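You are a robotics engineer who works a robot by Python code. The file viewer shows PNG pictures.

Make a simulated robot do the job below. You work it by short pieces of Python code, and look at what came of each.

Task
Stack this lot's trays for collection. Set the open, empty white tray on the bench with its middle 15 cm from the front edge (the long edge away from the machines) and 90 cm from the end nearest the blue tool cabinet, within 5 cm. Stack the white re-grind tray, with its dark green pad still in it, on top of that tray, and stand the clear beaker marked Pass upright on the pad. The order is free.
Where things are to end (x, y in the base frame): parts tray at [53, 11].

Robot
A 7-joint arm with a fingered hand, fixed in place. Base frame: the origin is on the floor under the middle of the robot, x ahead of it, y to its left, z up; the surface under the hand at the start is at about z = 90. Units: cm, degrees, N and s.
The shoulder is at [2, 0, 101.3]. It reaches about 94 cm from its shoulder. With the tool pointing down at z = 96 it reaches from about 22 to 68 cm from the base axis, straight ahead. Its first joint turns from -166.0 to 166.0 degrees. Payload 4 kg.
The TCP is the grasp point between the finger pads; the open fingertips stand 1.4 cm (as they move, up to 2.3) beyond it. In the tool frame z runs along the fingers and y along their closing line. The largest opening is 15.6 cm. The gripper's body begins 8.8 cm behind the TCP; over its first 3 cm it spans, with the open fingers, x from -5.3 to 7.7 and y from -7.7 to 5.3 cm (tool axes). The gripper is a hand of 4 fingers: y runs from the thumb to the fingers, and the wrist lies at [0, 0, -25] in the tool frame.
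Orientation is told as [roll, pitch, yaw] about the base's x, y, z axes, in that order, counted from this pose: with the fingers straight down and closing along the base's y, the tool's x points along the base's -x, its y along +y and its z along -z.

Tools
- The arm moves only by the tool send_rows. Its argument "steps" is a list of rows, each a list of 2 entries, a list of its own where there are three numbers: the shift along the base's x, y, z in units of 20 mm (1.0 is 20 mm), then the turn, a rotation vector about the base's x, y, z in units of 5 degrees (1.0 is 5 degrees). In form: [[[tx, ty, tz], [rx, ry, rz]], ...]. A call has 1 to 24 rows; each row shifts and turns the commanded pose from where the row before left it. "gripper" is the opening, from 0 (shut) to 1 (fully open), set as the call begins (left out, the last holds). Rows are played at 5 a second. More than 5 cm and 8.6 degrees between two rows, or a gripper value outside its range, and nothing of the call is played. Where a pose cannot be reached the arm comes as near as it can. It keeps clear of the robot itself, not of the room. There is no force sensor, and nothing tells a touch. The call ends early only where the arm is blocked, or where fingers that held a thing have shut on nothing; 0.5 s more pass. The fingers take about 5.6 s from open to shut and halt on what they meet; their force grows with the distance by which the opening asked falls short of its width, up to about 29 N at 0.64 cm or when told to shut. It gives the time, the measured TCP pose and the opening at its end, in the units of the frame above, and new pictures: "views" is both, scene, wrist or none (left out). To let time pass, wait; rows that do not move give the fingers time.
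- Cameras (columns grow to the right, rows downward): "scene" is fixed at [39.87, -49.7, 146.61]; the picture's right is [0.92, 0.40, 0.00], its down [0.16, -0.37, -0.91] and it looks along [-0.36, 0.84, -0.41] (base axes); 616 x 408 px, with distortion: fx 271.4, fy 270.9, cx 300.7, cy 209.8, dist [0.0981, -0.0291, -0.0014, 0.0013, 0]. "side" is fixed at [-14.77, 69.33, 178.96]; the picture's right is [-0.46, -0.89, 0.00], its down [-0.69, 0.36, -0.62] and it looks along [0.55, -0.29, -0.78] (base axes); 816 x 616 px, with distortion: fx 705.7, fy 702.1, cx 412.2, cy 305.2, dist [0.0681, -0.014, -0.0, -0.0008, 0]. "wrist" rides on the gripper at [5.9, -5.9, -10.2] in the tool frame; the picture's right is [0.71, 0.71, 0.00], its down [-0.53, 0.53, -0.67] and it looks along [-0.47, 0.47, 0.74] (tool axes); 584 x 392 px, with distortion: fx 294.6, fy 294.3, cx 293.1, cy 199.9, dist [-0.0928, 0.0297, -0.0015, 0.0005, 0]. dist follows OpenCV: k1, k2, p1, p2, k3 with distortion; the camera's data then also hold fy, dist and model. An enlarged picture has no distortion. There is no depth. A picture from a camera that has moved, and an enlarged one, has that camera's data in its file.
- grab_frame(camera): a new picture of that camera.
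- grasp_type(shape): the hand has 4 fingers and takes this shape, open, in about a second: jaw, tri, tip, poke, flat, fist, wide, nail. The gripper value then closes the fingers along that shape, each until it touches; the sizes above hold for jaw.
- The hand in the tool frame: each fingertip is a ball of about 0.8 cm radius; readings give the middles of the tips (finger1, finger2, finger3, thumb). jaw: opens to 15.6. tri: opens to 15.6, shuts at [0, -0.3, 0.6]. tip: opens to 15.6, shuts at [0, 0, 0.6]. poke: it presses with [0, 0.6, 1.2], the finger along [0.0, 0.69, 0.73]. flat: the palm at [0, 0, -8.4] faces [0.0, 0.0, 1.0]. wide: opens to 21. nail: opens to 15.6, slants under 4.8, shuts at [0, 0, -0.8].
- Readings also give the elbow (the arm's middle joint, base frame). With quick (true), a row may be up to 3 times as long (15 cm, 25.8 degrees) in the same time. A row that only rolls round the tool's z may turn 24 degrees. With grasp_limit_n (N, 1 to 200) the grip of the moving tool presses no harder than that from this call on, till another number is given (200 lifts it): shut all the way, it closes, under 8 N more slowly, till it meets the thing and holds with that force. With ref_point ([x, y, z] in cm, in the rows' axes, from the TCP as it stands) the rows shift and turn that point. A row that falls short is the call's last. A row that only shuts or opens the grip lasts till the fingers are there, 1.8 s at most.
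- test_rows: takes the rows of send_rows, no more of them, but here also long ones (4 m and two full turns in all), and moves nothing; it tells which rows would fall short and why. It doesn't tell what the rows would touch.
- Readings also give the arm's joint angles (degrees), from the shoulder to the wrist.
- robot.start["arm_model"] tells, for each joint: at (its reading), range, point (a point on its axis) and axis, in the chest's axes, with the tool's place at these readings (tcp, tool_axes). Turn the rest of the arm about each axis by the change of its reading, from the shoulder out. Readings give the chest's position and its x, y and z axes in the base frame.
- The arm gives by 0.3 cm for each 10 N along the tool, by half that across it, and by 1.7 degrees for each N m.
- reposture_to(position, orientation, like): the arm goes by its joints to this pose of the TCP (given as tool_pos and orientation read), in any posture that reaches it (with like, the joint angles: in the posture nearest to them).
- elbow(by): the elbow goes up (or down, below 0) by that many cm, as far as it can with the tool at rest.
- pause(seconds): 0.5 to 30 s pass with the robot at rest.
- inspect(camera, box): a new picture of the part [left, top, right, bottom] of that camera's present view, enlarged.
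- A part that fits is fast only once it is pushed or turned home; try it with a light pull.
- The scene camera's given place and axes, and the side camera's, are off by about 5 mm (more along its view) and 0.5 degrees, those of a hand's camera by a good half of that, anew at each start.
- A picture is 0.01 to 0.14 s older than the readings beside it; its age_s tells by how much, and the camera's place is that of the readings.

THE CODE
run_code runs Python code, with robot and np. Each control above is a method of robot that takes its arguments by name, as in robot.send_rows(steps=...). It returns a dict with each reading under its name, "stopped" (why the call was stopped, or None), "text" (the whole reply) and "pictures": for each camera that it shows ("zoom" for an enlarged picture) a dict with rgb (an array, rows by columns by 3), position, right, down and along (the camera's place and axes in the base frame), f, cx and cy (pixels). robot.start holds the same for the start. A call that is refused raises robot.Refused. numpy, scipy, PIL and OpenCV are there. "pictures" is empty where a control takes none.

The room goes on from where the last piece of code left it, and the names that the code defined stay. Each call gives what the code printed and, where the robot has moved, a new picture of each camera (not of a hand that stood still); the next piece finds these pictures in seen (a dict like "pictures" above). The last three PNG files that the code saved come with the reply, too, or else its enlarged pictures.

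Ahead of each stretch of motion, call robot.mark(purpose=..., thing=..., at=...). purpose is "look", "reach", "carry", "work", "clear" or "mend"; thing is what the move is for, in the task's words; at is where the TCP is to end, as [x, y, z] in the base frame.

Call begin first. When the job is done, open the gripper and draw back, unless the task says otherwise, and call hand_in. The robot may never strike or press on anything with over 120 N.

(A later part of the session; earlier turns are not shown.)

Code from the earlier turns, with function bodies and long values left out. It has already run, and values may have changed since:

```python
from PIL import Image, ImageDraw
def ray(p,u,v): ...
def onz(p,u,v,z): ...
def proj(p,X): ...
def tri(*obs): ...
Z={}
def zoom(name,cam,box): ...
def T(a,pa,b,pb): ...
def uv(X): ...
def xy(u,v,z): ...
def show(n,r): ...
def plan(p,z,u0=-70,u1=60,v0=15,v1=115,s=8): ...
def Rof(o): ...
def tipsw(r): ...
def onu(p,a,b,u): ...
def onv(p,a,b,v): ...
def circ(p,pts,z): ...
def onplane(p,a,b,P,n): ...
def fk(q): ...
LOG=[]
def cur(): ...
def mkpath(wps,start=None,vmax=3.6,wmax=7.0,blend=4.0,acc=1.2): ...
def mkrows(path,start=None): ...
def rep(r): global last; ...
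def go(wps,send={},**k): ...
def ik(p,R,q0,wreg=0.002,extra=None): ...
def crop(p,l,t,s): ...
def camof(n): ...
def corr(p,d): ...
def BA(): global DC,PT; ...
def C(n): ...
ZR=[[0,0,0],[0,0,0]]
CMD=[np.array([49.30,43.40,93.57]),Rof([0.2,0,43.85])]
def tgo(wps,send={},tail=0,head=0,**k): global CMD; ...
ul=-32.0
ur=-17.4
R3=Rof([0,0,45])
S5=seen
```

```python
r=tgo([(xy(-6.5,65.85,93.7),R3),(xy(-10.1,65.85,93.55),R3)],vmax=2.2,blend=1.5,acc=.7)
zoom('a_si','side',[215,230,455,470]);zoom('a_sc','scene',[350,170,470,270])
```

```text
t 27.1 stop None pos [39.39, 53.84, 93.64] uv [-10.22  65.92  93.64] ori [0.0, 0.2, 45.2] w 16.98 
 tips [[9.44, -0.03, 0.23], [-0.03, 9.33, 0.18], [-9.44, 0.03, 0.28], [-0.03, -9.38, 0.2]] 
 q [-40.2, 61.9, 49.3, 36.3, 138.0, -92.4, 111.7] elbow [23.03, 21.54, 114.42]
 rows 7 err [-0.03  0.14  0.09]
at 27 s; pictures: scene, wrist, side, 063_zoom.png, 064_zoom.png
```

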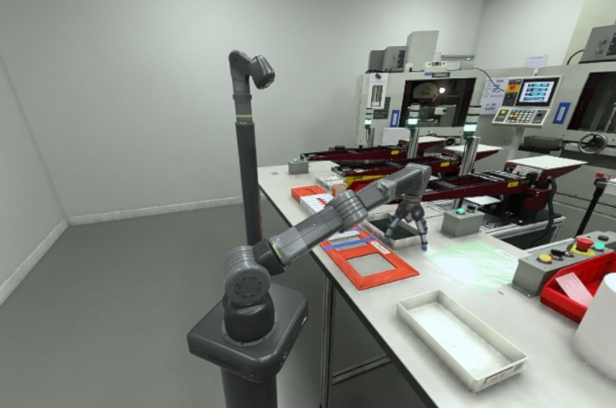

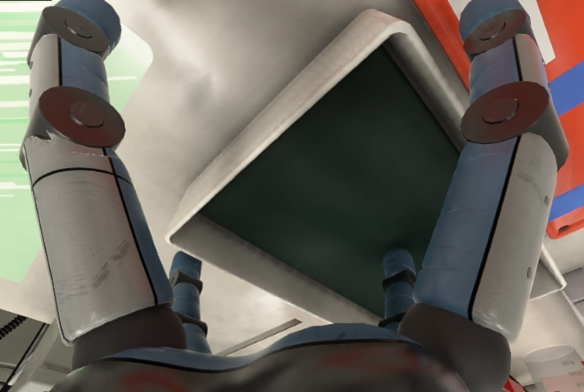

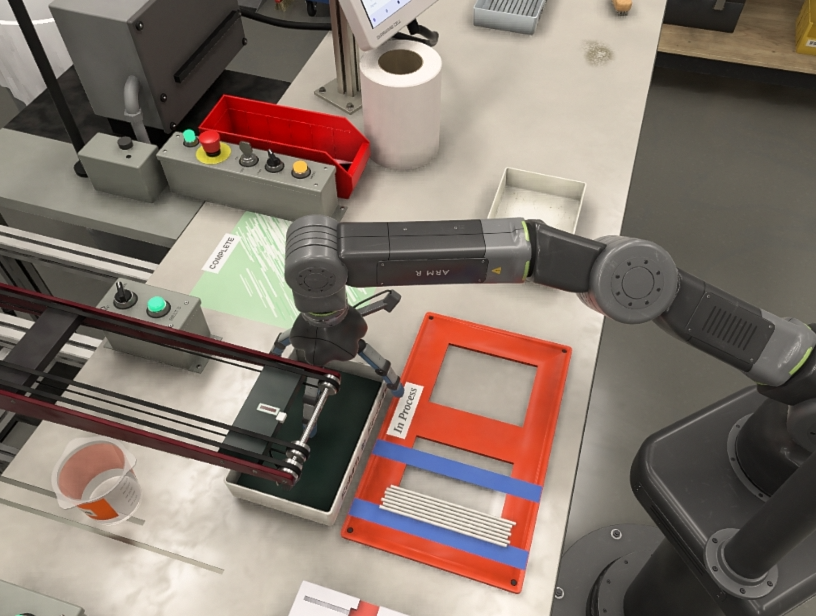

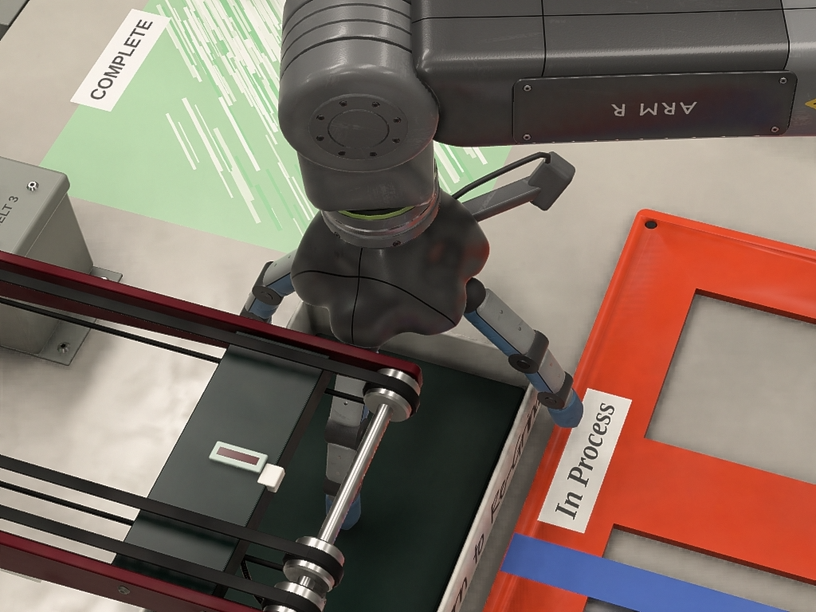

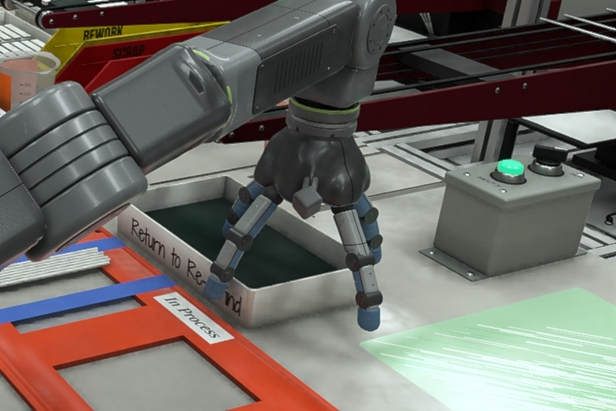

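```python
S6=seen
robot.mark(purpose='work',thing='white re-grind tray',at=xy(2.9,66.1,93.55).tolist())
rep(robot.send_rows(steps=[ZR],gripper=0.62,grasp_limit_n=12))
r=tgo([(xy(2.9,66.1,93.6),R3)],vmax=2.2,acc=.6)
zoom('a_si','side',[235,230,475,470]);zoom('a_sc','scene',[360,180,480,280]);zoom('et_sc','scene',[385,280,545,400])
```

```text
t 29.5 stop None pos [39.41, 53.82, 93.62] uv [-10.19  65.92  93.62] ori [0.0, 0.2, 45.1] w 12.82 
 tips [[7.92, 0.13, 0.47], [-0.05, 7.81, 0.5], [-7.91, 0.01, 0.4], [0.01, -7.15, 0.59]] 
 q [-40.1, 61.9, 49.4, 36.3, 138.1, -92.4, 111.6] elbow [23.16, 21.38, 114.06]
t 32.3 stop None pos [48.65, 44.7, 93.58] uv [ 2.79 66.01 93.58] ori [0.0, 0.2, 45.1] w 13.35 
 tips [[7.76, -0.06, 0.49], [0.03, 7.24, 0.58], [-7.78, -0.02, 0.48], [0.0, -7.34, 0.59]] 
 q [-26.0, 59.5, 50.2, 42.7, 138.7, -90.2, 102.1] elbow [26.96, 15.35, 115.74]
 rows 10 err [-0.14  0.01 -0.02]
at 32 s; pictures: scene, wrist, side, 069_zoom.png, 070_zoom.png, 071_zoom.png
```

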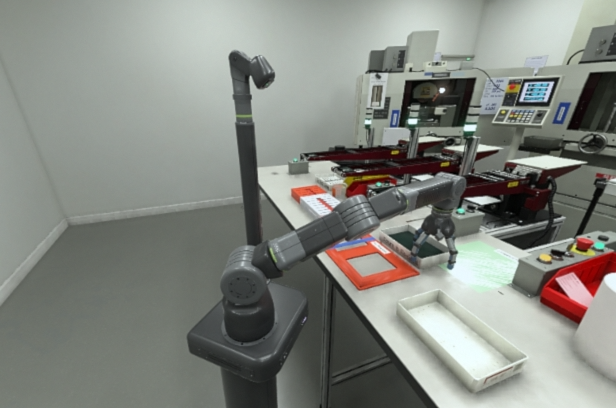

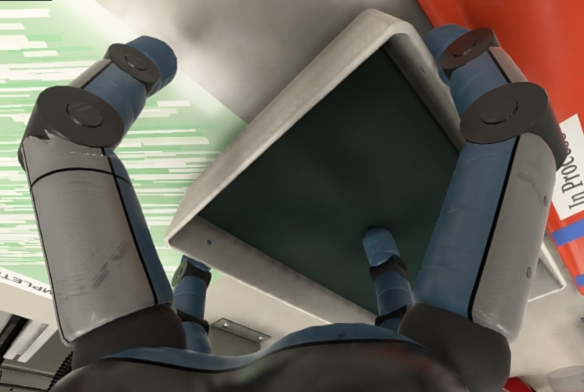

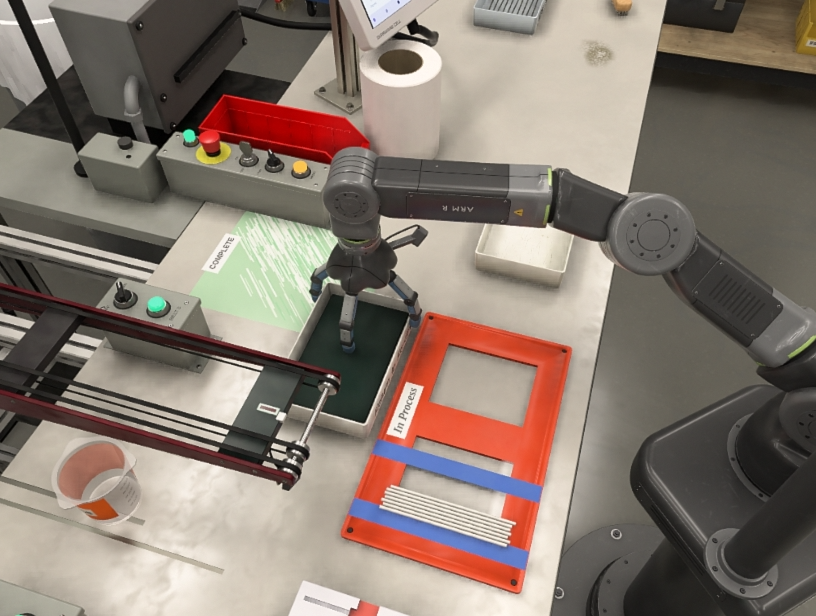

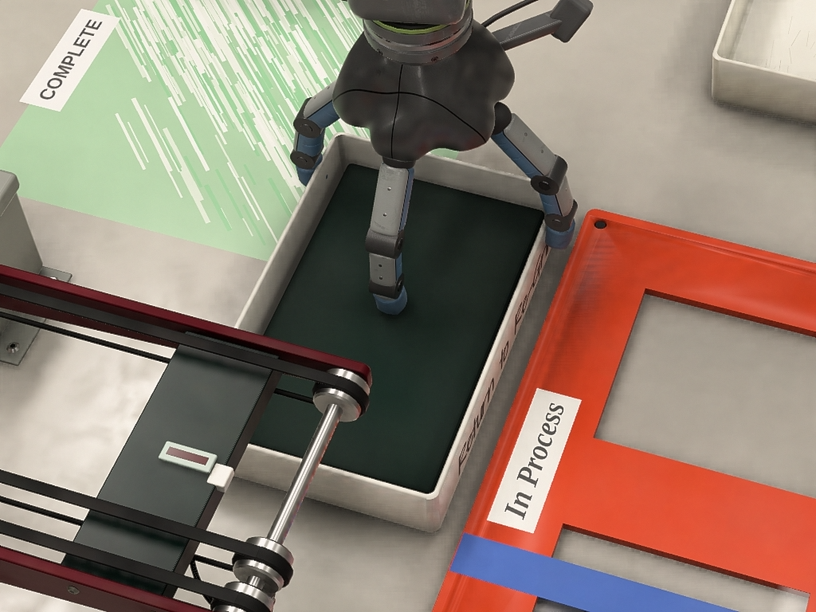

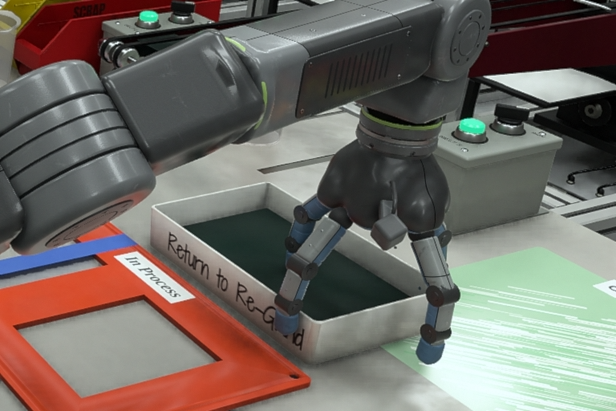

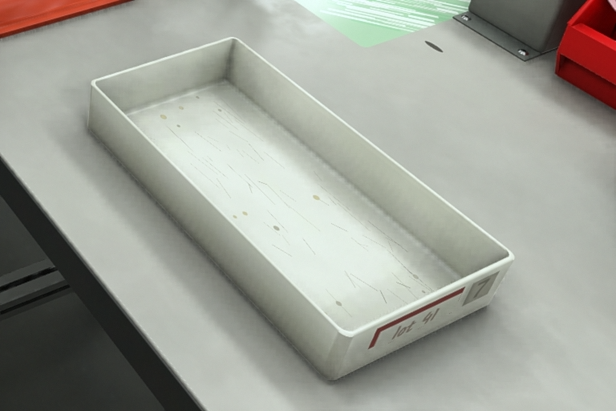

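```python
def TC(a,pa,b,pb): return tri((C(a),*pa),(C(b),*pb))
E=[]
for a,b in [((284,32),(515,257)),((630,101),(348,336)),((532,490),(91,83)),((151,403),(234,38))]:
    x=TC('et_si',a,'et_sc',b);show('empty',x);E.append(x[0])
E=np.array(E);print(E.mean(0),uv(E.mean(0)),np.degrees(np.arctan2(*((E[2]+E[3]-E[0]-E[1])[[1,0]]))))
G=[TC('a_si',(437,498),'a_sc',(152,207))[0],onz(C('a_sc'),267,183,94.1),onz(C('a_si'),337,134,94.1),onz(C('a_sc'),316,323,94.1)]
print([uv(g) for g in G],uv(np.mean(G,0)))
```

```text
empty [66.16  8.28 93.98] uv [40.93 52.64 93.98] [0.01, 0.01]
empty [55.95 -2.   94.09] uv [40.98 38.15 94.09] [0.02, 0.02]
empty [40.18 13.76 94.02] uv [18.68 38.14 94.02] [0.06, 0.06]
empty [50.36 24.01 94.  ] uv [18.63 52.59 94.  ] [0.04, 0.04]
[53.16 11.01 94.02] [29.8  45.38 94.02] 135.07268728039998
[array([-16.91,  58.68,  94.05]), array([-16.92,  72.98,  94.1 ]), array([ 5.1 , 73.26, 94.1 ]), array([ 5.17, 58.85, 94.1 ])] [-5.89 65.94 94.09]
at 32 s; pictures: none, as the robot has not moved
```

```python
robot.mark(purpose='reach',thing='white re-grind tray',at=xy(-5.8,65.95,93.6).tolist())
rep(robot.send_rows(steps=[ZR],gripper=0.81))
r=tgo([(xy(-0.5,65.95,96.3),R3),(xy(-5.8,65.95,96.3),R3),(xy(-5.8,65.95,93.6),R3)],vmax=2.0,blend=1.0,acc=.6)
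zoom('a_si','side',[235,230,475,470]);zoom('a_sc','scene',[360,180,480,280])
```

```text
t 34.4 stop None pos [48.64, 44.71, 93.55] uv [ 2.78 66.01 93.55] ori [-0.1, 0.2, 45.2] w 16.84 
 tips [[9.2, -0.02, 0.29], [0.01, 9.32, 0.22], [-9.29, 0.05, 0.25], [-0.02, -9.4, 0.17]] 
 q [-26.0, 59.4, 50.2, 42.8, 138.6, -90.1, 102.2] elbow [26.79, 15.43, 115.97]
t 37.0 stop None pos [42.51, 50.76, 93.55] uv [-5.83 65.95 93.55] ori [-0.1, 0.2, 45.2] w 16.81 
 tips [[9.3, -0.05, 0.24], [0.01, 9.32, 0.22], [-9.29, 0.05, 0.25], [-0.02, -9.4, 0.17]] 
 q [-34.3, 60.3, 50.3, 40.9, 138.0, -90.8, 109.4] elbow [24.66, 18.94, 115.51]
 rows 10 err [-0.02  0.03 -0.05]
at 37 s; pictures: scene, wrist, side, 076_zoom.png, 077_zoom.png
```

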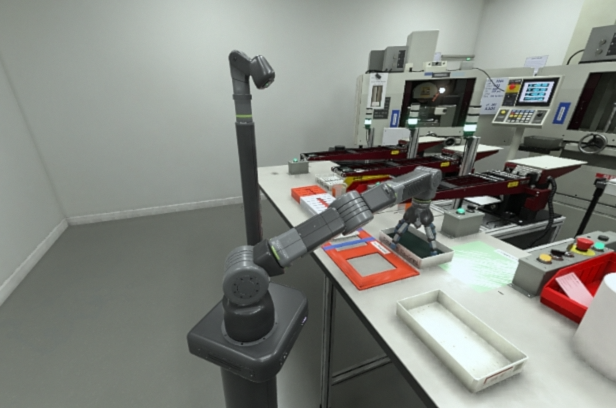

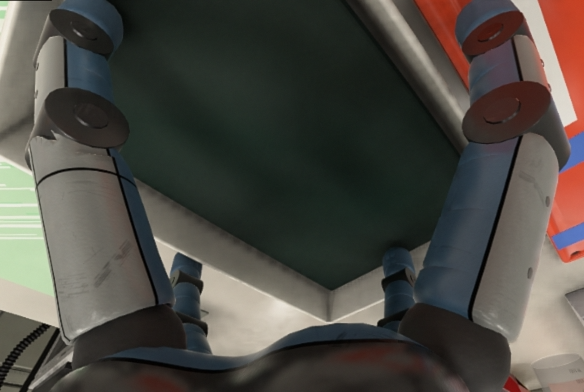

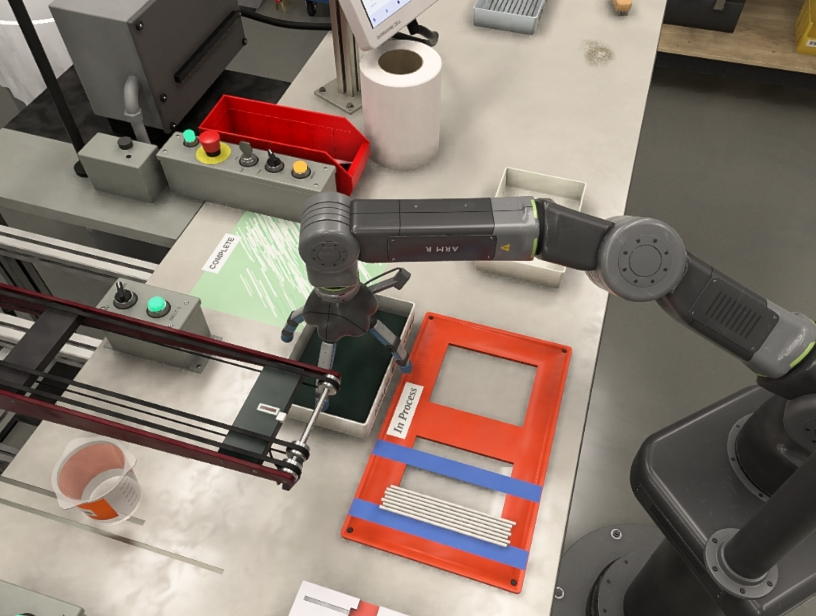

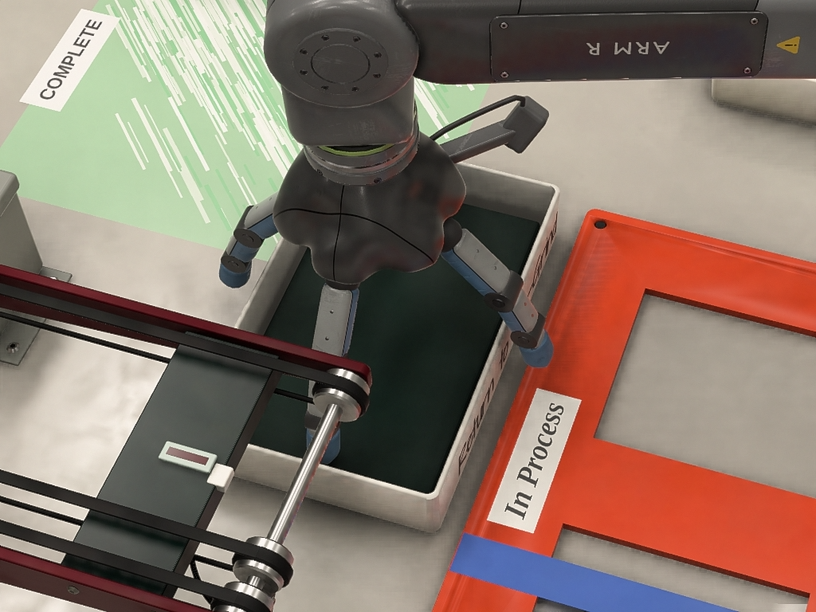

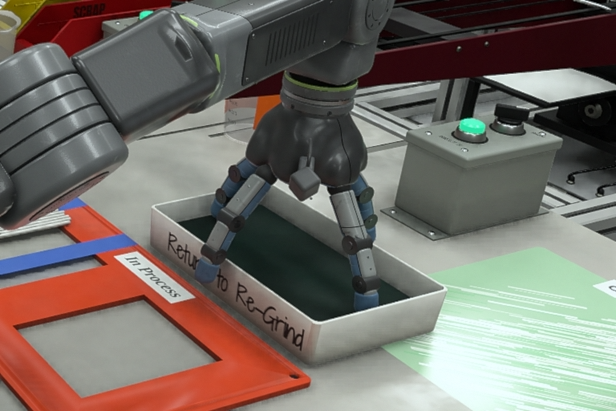

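```python
rep(robot.send_rows(steps=[ZR],gripper=0.62,grasp_limit_n=15))
robot.mark(purpose='carry',thing='white re-grind tray',at=[53.1,11,98])
r=tgo([(xy(-5.5,65.95,95.3),R3),(xy(-3,64.7,97.5),R3)],vmax=2,blend=1,acc=.6,head=1)
zoom('a_si','side',[235,230,475,470]);zoom('a_sc','scene',[360,180,480,280])
```

```text
t 38.8 stop None pos [42.49, 50.76, 93.5] uv [-5.85 65.94 93.5 ] ori [-0.1, 0.2, 45.3] w 12.12 
 tips [[7.78, -0.06, 0.55], [-0.03, 5.34, 0.71], [-7.8, -0.1, 0.55], [-0.04, -6.31, 0.82]] 
 q [-34.4, 60.3, 50.3, 41.0, 138.0, -90.8, 109.4] elbow [24.66, 18.94, 115.51]
t 40.9 stop None pos [43.63, 47.97, 97.62] uv [-3.07 64.77 97.62] ori [-0.1, 0.2, 45.3] w 12.56 
 tips [[7.9, -0.06, 0.35], [-0.01, 6.21, 0.66], [-7.86, 0.02, 0.45], [0.09, -7.0, 0.56]] 
 q [-30.8, 56.4, 51.6, 42.2, 139.1, -93.8, 107.4] elbow [24.89, 17.17, 117.34]
 rows 7 err [0.   0.1  0.12]
at 41 s; pictures: scene, wrist, side, 082_zoom.png, 083_zoom.png
```

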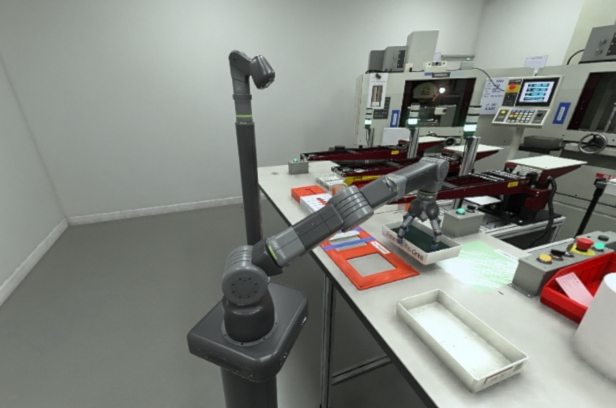

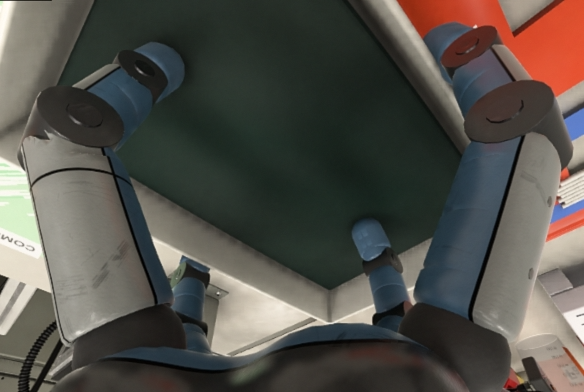

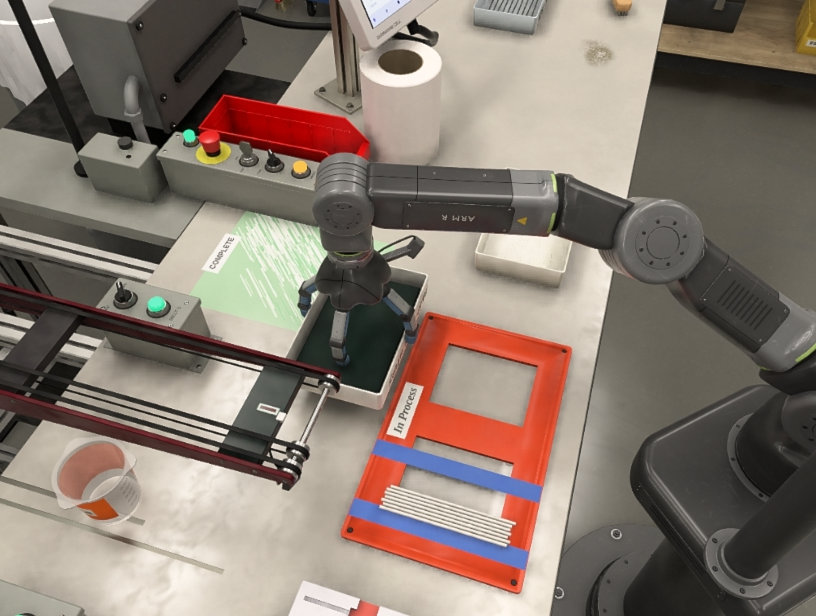

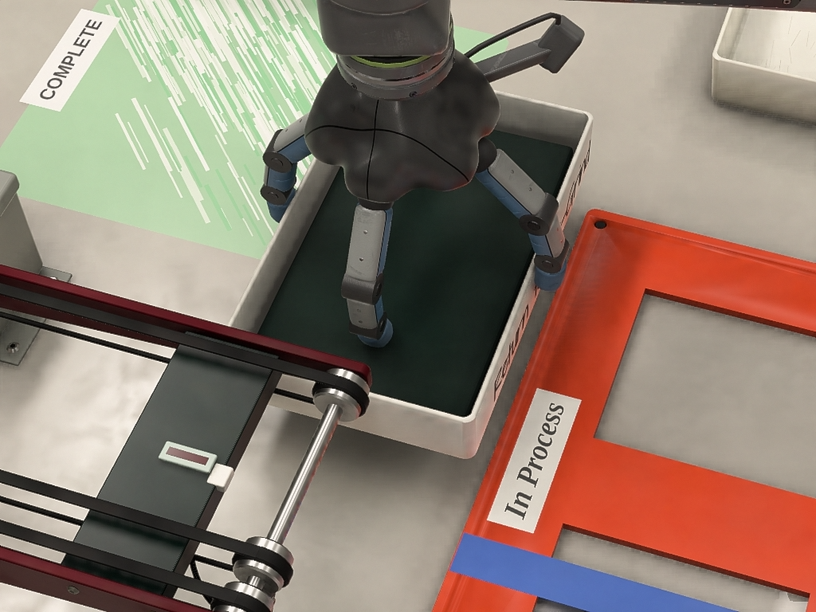

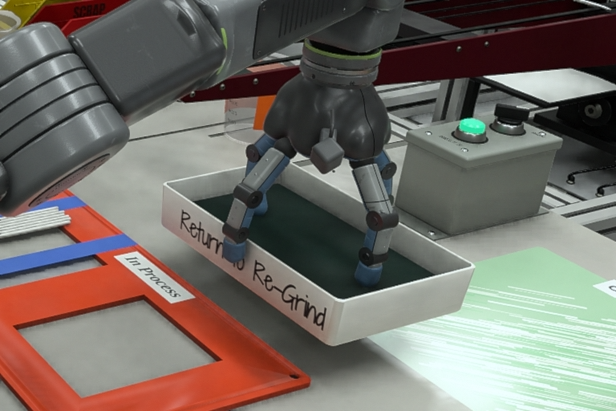

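```python
R4=Rof([-0.2,0.1,45.0])
r=tgo([(xy(8,58,100.8),R4),([53.1,10.95,100.8],R4),([53.1,10.95,99.0],R4)],vmax=3.0,blend=1.6,acc=.55)
zoom('b_si','side',[455,140,625,300]);zoom('b_sc','scene',[385,265,555,400])
```

```text
t 45.2 stop None pos [53.2, 10.91, 99.12] uv [29.9  45.33 99.12] ori [-0.1, 0.2, 45.3] w 12.6 
 tips [[7.9, -0.06, 0.35], [-0.01, 6.21, 0.66], [-7.86, 0.02, 0.45], [0.09, -7.0, 0.56]] 
 q [29.8, 36.5, 63.0, 81.8, 147.4, -81.4, 78.1] elbow [21.89, -7.65, 126.69]
 rows 19 err [ 0.1  -0.04  0.12]
at 45 s; pictures: scene, wrist, side, 087_zoom.png, 088_zoom.png
```

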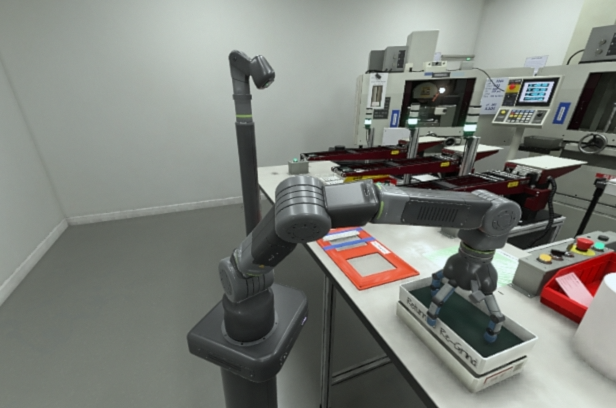

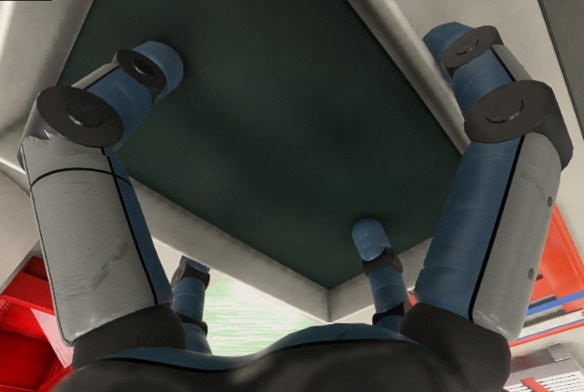

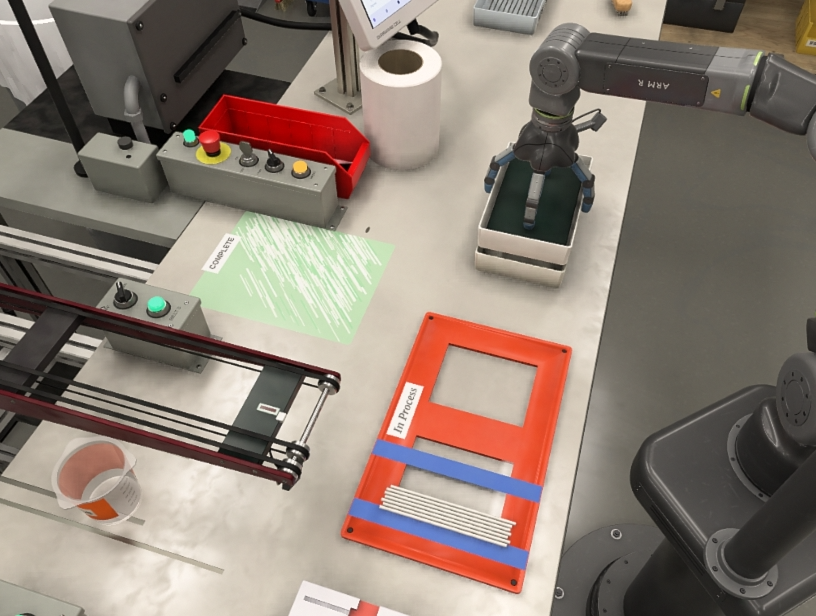

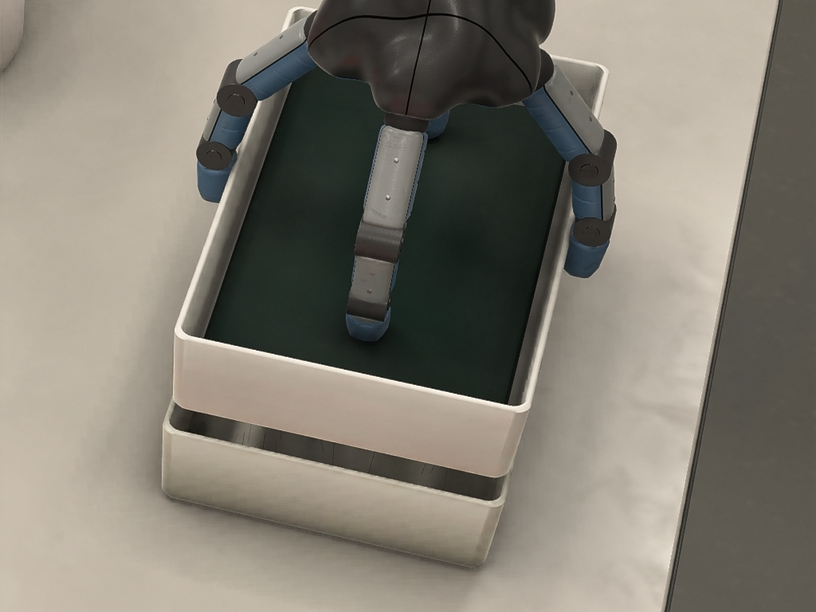

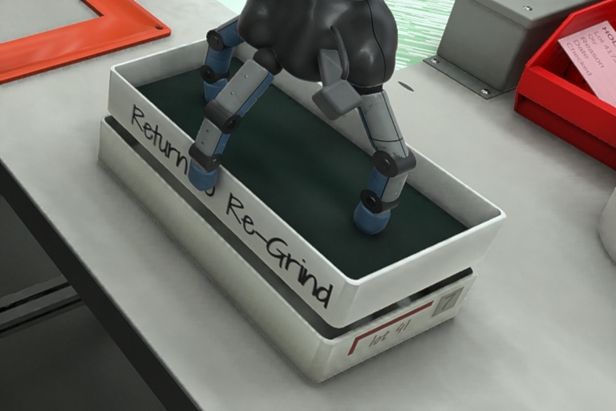

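```python
G=[]
for a,b in [((292,7),(506,215)),((608,67),(353,286)),((525,411),(111,67))]:
    x=TC('b_si',a,'b_sc',b);show('top',x);G.append(x[0])
G.append(onz(C('b_si'),176,335,G[2][2]));print(uv(G[3]));G=np.array(G)
print(G.mean(0)-E.mean(0),uv(G.mean(0)-E.mean(0)),np.degrees(np.arctan2(*((G[2]+G[3]-G[0]-G[1])[[1,0]]))))
show('low',TC('b_si',(501,506),'b_sc',(101,121)))
```

```text
top [66.27  8.28 99.64] uv [41.01 52.71 99.64] [0.03, 0.03]
top [56.07 -2.16 99.67] uv [41.17 38.12 99.67] [0.04, 0.04]
top [40.23 13.62 99.7 ] uv [18.82 38.08 99.7 ] [0.0, 0.0]
[18.68 52.56 99.7 ]
[ 0.07 -0.09  5.66] [ 0.11 -0.01  5.66] 135.2561614004329
low [40.2  13.61 93.9 ] uv [18.8  38.05 93.9 ] [0.01, 0.01]
at 45 s; pictures: none, as the robot has not moved
```

```python
R4=Rof([-0.2,0.1,44.85])
r=tgo([(CMD[0]+[-0.05,0.05,-1.45],R4)],vmax=.5,acc=.3)
zoom('b_si','side',[455,140,625,300]);zoom('b_sc','scene',[385,265,555,400])
```

```text
t 46.4 stop None pos [53.06, 10.93, 97.82] uv [29.79 45.25 97.82] ori [-0.3, 0.0, 44.8] w 12.57 
 tips [[7.95, -0.17, 0.37], [-0.01, 6.21, 0.66], [-7.86, 0.02, 0.45], [0.09, -7.0, 0.56]] 
 q [29.9, 36.7, 62.6, 83.4, 147.1, -79.6, 79.1] elbow [21.66, -7.3, 126.57]
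 rows 5 err [ 0.01 -0.07  0.27]
at 46 s; pictures: scene, wrist, side, 092_zoom.png, 093_zoom.png
```

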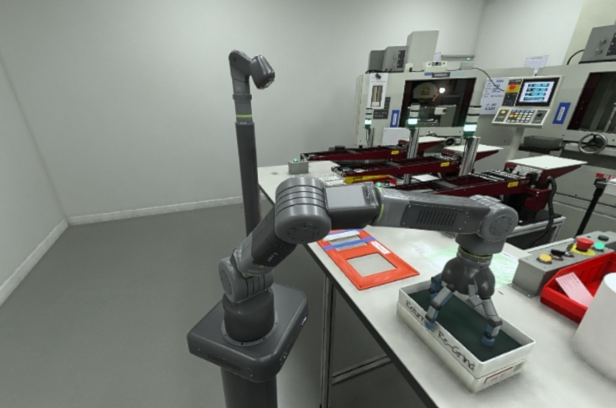

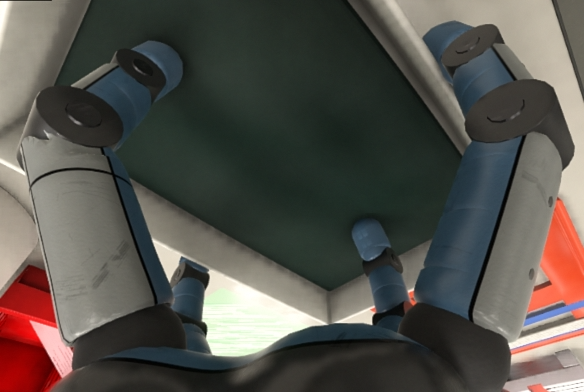

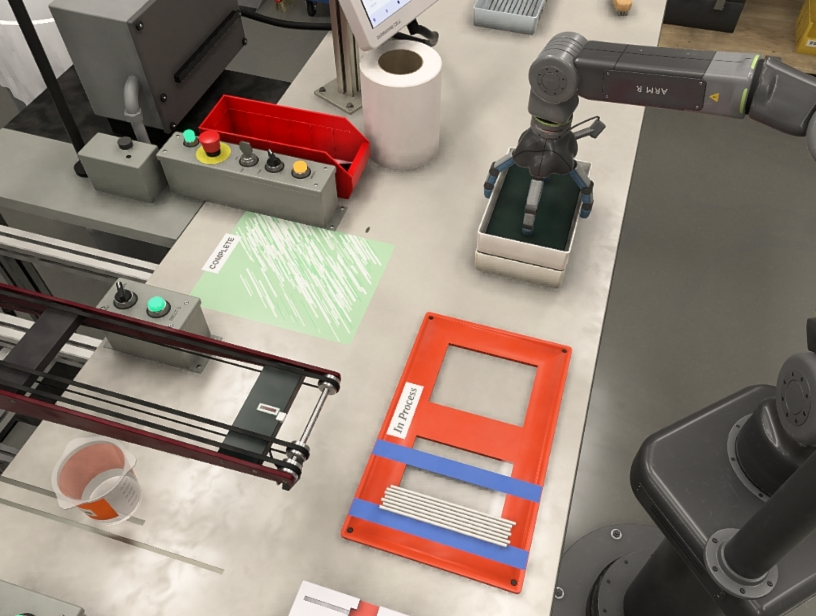

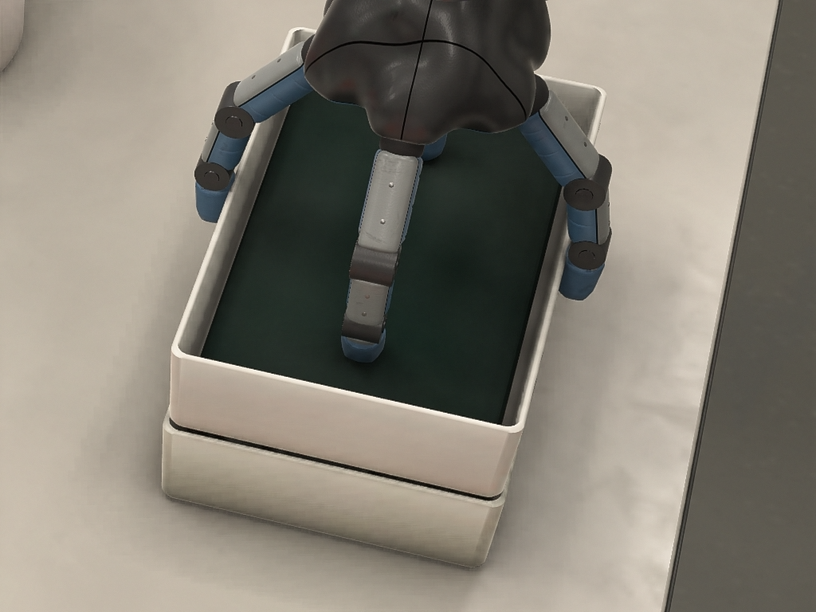

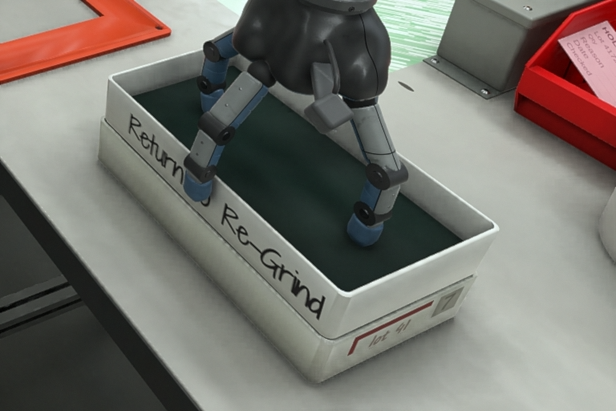

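```python
G=[]
for a,b in [((291,28),(499,228)),((605,89),(349,297)),((521,433),(109,76))]:
    x=TC('b_si',a,'b_sc',b);show('top',x);G.append(x[0])
G.append(onz(C('b_si'),173,352,G[2][2]));print(uv(G[3]));G=np.array(G)
print(uv(G.mean(0)-E.mean(0)),np.degrees(np.arctan2(*((G[2]+G[3]-G[0]-G[1])[[1,0]]))))
zoom('c_si','side',[468,215,582,295]);zoom('c_sc','scene',[455,335,545,398]);zoom('c_sc2','scene',[388,280,458,340])
```

```text
top [66.19  8.23 98.45] uv [40.98 52.62 98.45] [0.03, 0.03]
top [55.99 -2.12 98.58] uv [41.09 38.09 98.58] [0.07, 0.07]
top [40.13 13.72 98.63] uv [18.67 38.08 98.63] [0.08, 0.08]
[18.73 52.62 98.63]
[ 0.07 -0.03  4.55] 135.026013731618
at 46 s; pictures: 095_zoom.png, 096_zoom.png, 097_zoom.png
```

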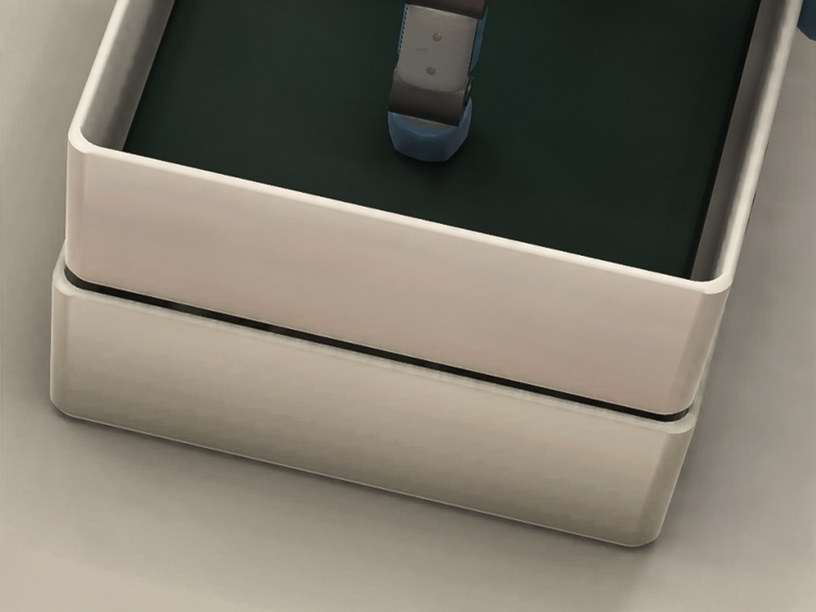

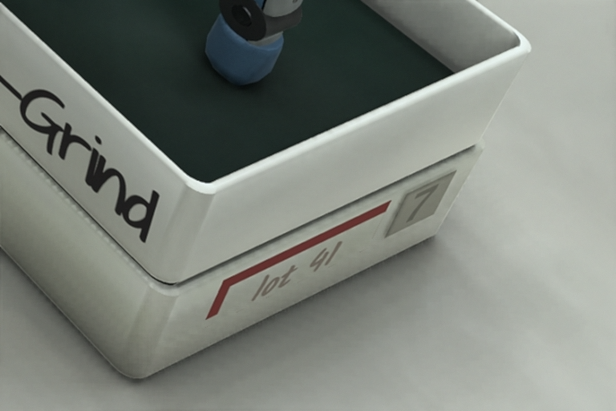

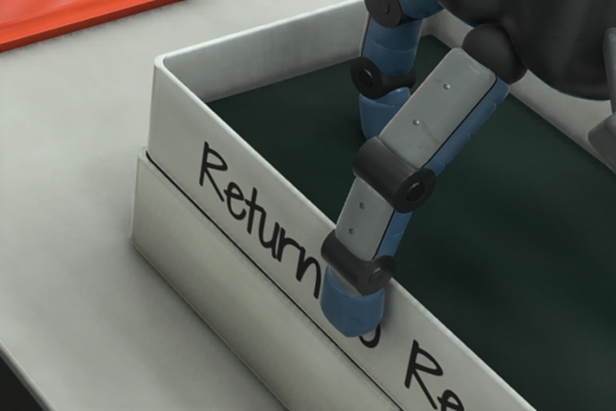

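```python
robot.mark(purpose='clear',thing='white re-grind tray',at=[53,11,104])
rep(robot.send_rows(steps=[ZR],gripper=0.81))
zoom('c_si','side',[468,215,582,295]);zoom('c_sc','scene',[455,335,545,398]);zoom('c_sc2','scene',[388,280,458,340])
```

```text
t 48.0 stop None pos [53.12, 11.03, 97.52] uv [29.76 45.36 97.52] ori [0.0, 0.1, 44.8] w 17.14 
 tips [[9.03, 0.03, 0.41], [0.01, 9.31, 0.22], [-8.91, -0.03, 0.41], [0.02, -9.22, 0.27]] 
 q [29.9, 36.9, 62.5, 83.6, 147.1, -79.4, 79.1] elbow [21.8, -7.74, 126.16]
at 49 s; pictures: scene, wrist, side, 099_zoom.png, 100_zoom.png, 101_zoom.png
```

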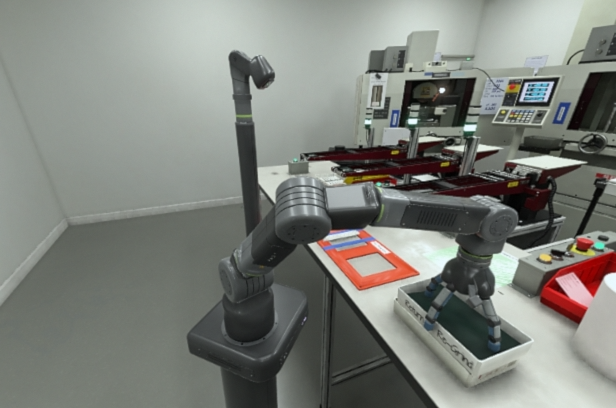

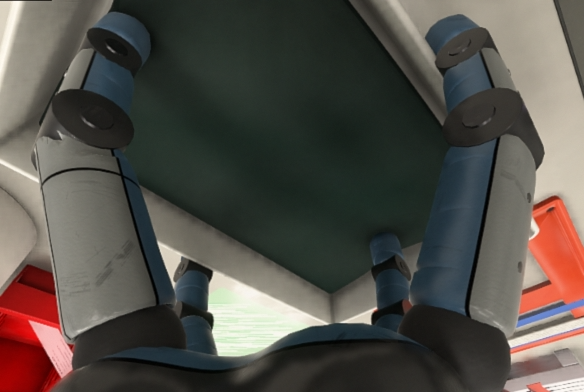

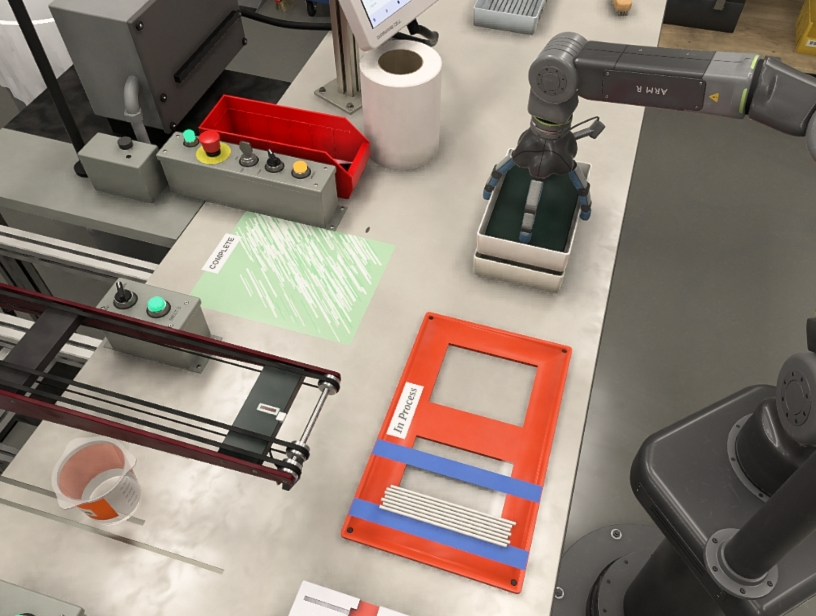

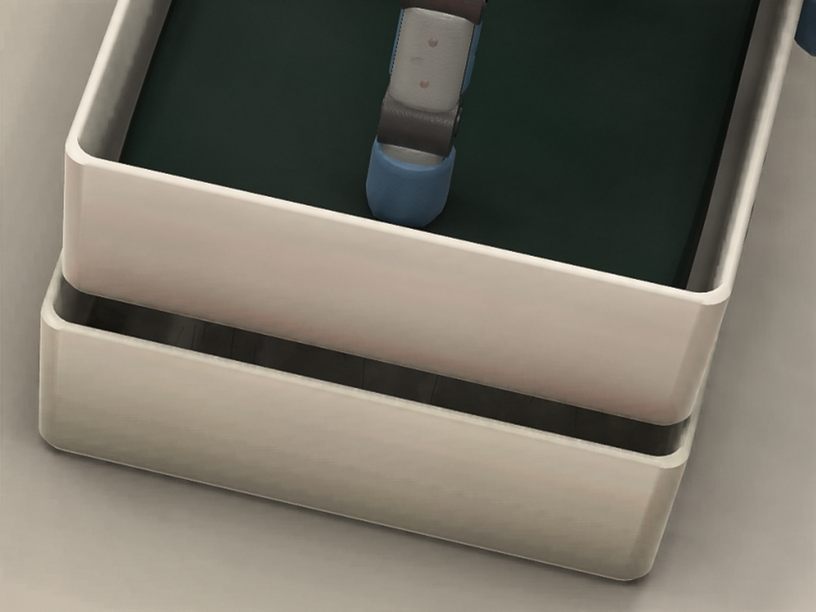

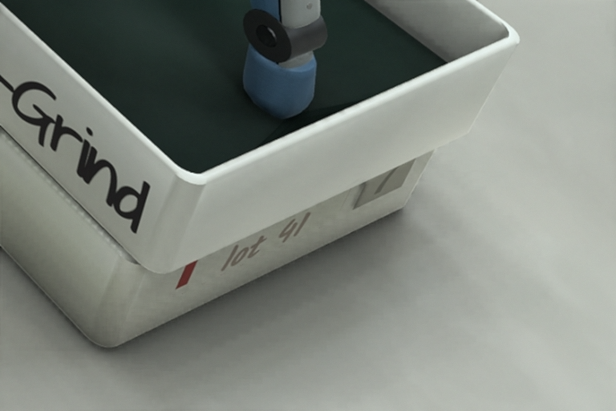

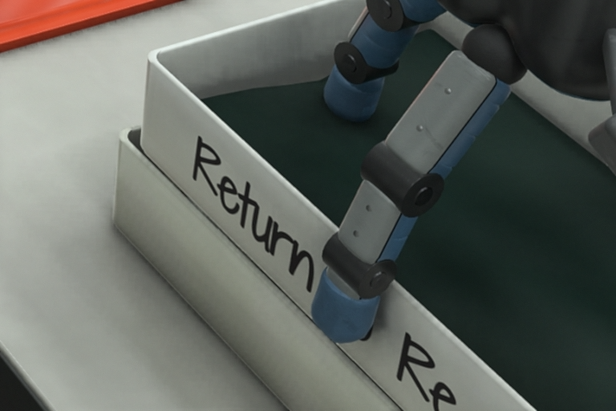

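```python
a0=Z['c_si']['rgb'].astype(float)
rep(robot.pause(seconds=1.0))
zoom('d_si','side',[468,215,582,295]);print(np.abs(Z['d_si']['rgb']-a0).mean())
zoom('b_si','side',[455,140,625,300]);zoom('b_sc','scene',[385,265,555,400])
```

```text
t 49.6 stop None pos [53.11, 10.98, 97.78] uv [29.79 45.32 97.78] ori [-0.2, 0.1, 44.7] w 14.95 
 tips [[8.13, 0.02, 0.63], [-0.05, 8.46, 0.53], [-8.13, 0.01, 0.58], [0.04, -8.64, 0.6]] 
 q [29.9, 36.8, 62.5, 83.5, 147.1, -79.5, 79.1] elbow [21.75, -7.57, 126.35]
1.265030276816609
at 50 s; pictures: scene, wrist, side, 104_zoom.png, 105_zoom.png, 106_zoom.png
```

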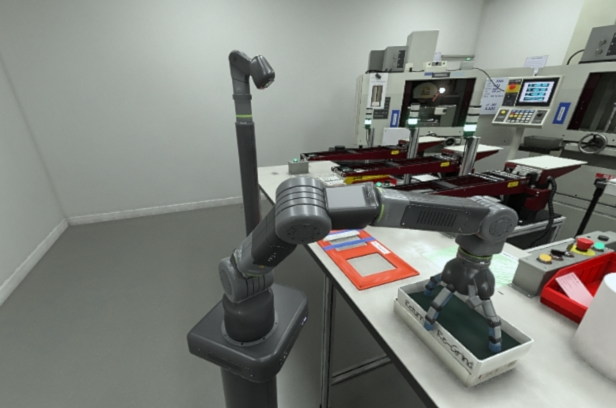

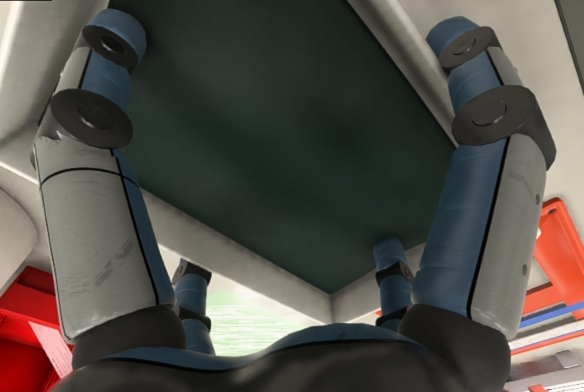

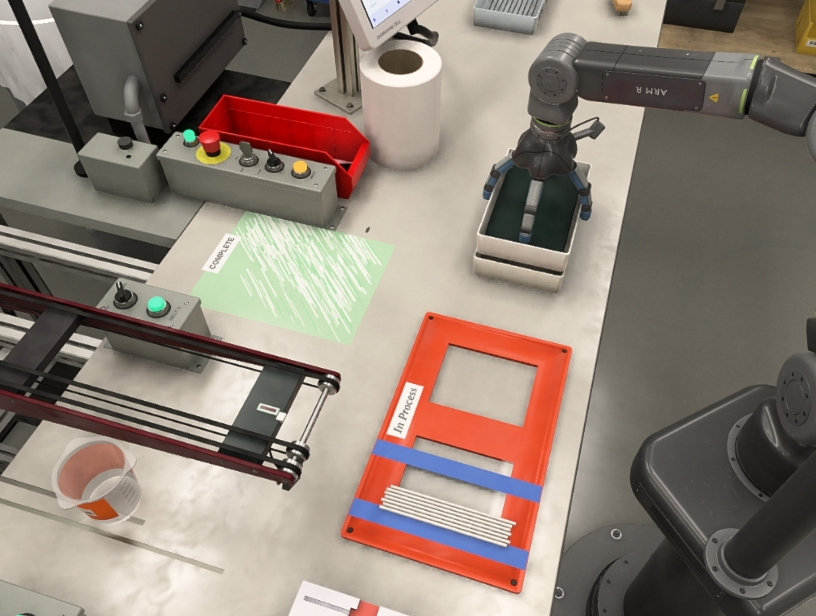

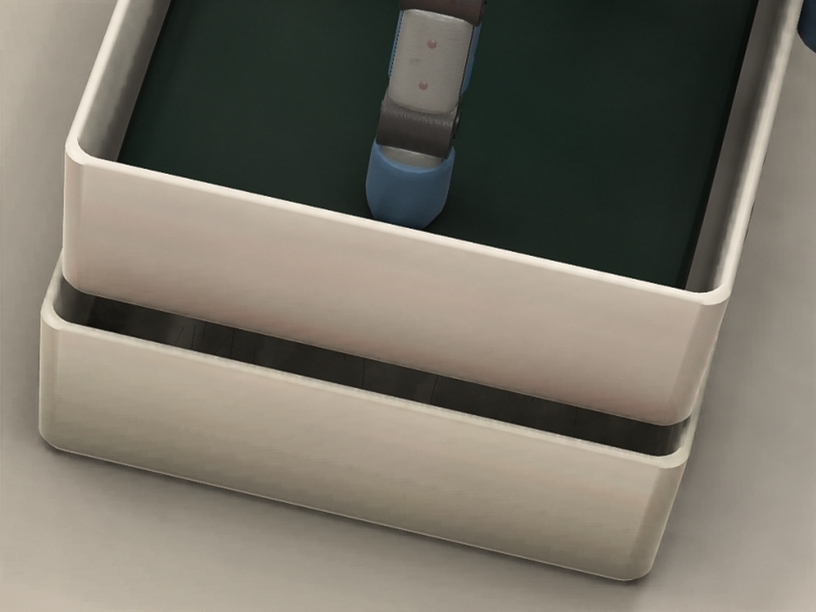

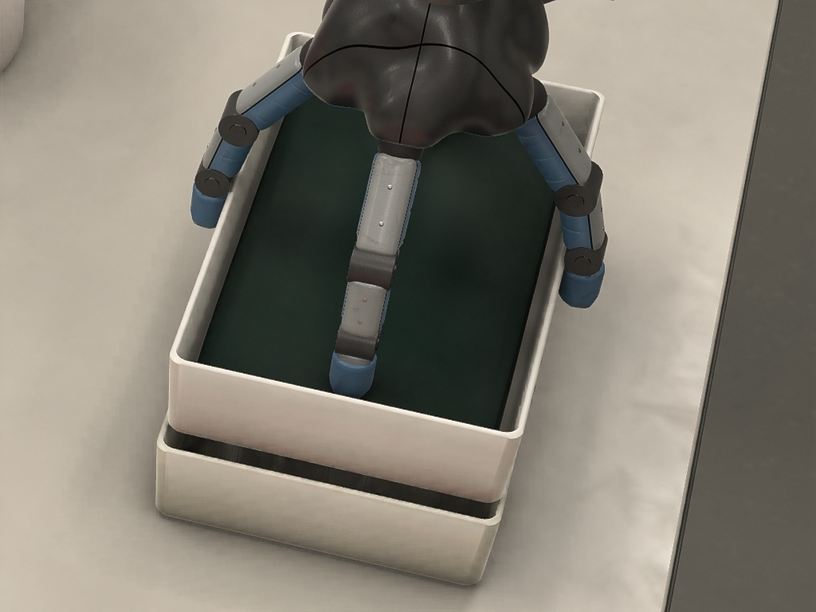

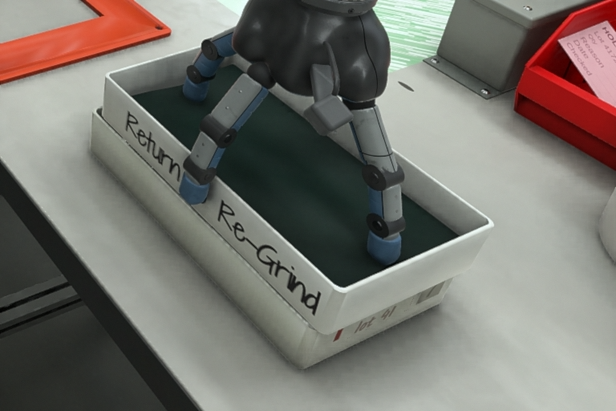

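```python
print(LOG[-2]['text']);print(LOG[-1]['text'])
G=[]
for a,b in [((289,32),(493,223)),((604,93),(340,293)),((519,439),(106,74))]:
    x=TC('b_si',a,'b_sc',b);show('top',x);G.append(x[0])
G.append(onz(C('b_si'),171,358,G[2][2]));print(uv(G[3]));G=np.array(G)
show('low',TC('b_si',(497,524),'b_sc',(93,111)));print(uv(onz(C('b_si'),158,447,94.0)))
r=robot.grab_frame(camera='wrist');print(r['text'])
Image.fromarray(r['pictures']['wrist']['rgb']).save('w.png')
```

```text
t: 48.0
tool_pos: [53.12, 11.03, 97.52]
orientation: [0.0, 0.1, 44.8]
gripper_width: 17.14
shape: wide
fingertips: [[9.03, 0.03, 0.41], [0.01, 9.31, 0.22], [-8.91, -0.03, 0.41], [0.02, -9.22, 0.27]]
joint angles: [29.9, 36.9, 62.5, 83.6, 147.1, -79.4, 79.1]
elbow: [21.8, -7.74, 126.16]
joints allow a turn about the tool's z of: [100.0, -270.0]
chest position: [-0.05, -0.0, 101.35]
chest axes: [[1.0, 0.0, 0.0001], [0.0, 1.0, 0.0], [-0.0001, 0.0, 1.0]]
t: 49.6
tool_pos: [53.11, 10.98, 97.78]
orientation: [-0.2, 0.1, 44.7]
gripper_width: 14.95
shape: wide
fingertips: [[8.13, 0.02, 0.63], [-0.05, 8.46, 0.53], [-8.13, 0.01, 0.58], [0.04, -8.64, 0.6]]
joint angles: [29.9, 36.8, 62.5, 83.5, 147.1, -79.5, 79.1]
elbow: [21.75, -7.57, 126.35]
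chest position: [-0.06, -0.0, 101.35]
chest axes: [[1.0, 0.0, 0.0001], [0.0, 1.0, 0.0], [-0.0001, 0.0, 1.0]]
top [65.91  8.52 98.51] uv [40.58 52.63 98.51] [0.04, 0.04]
top [55.65 -1.91 98.56] uv [40.7  38.   98.56] [0.05, 0.05]
top [39.89 13.96 98.59] uv [18.34 38.08 98.59] [0.05, 0.05]
[18.41 52.62 98.59]
low [39.39 14.43 94.05] uv [17.65 38.06 94.05] [0.02, 0.02]
[17.56 52.62 94.  ]
taken
at 50 s; pictures: w.png
```

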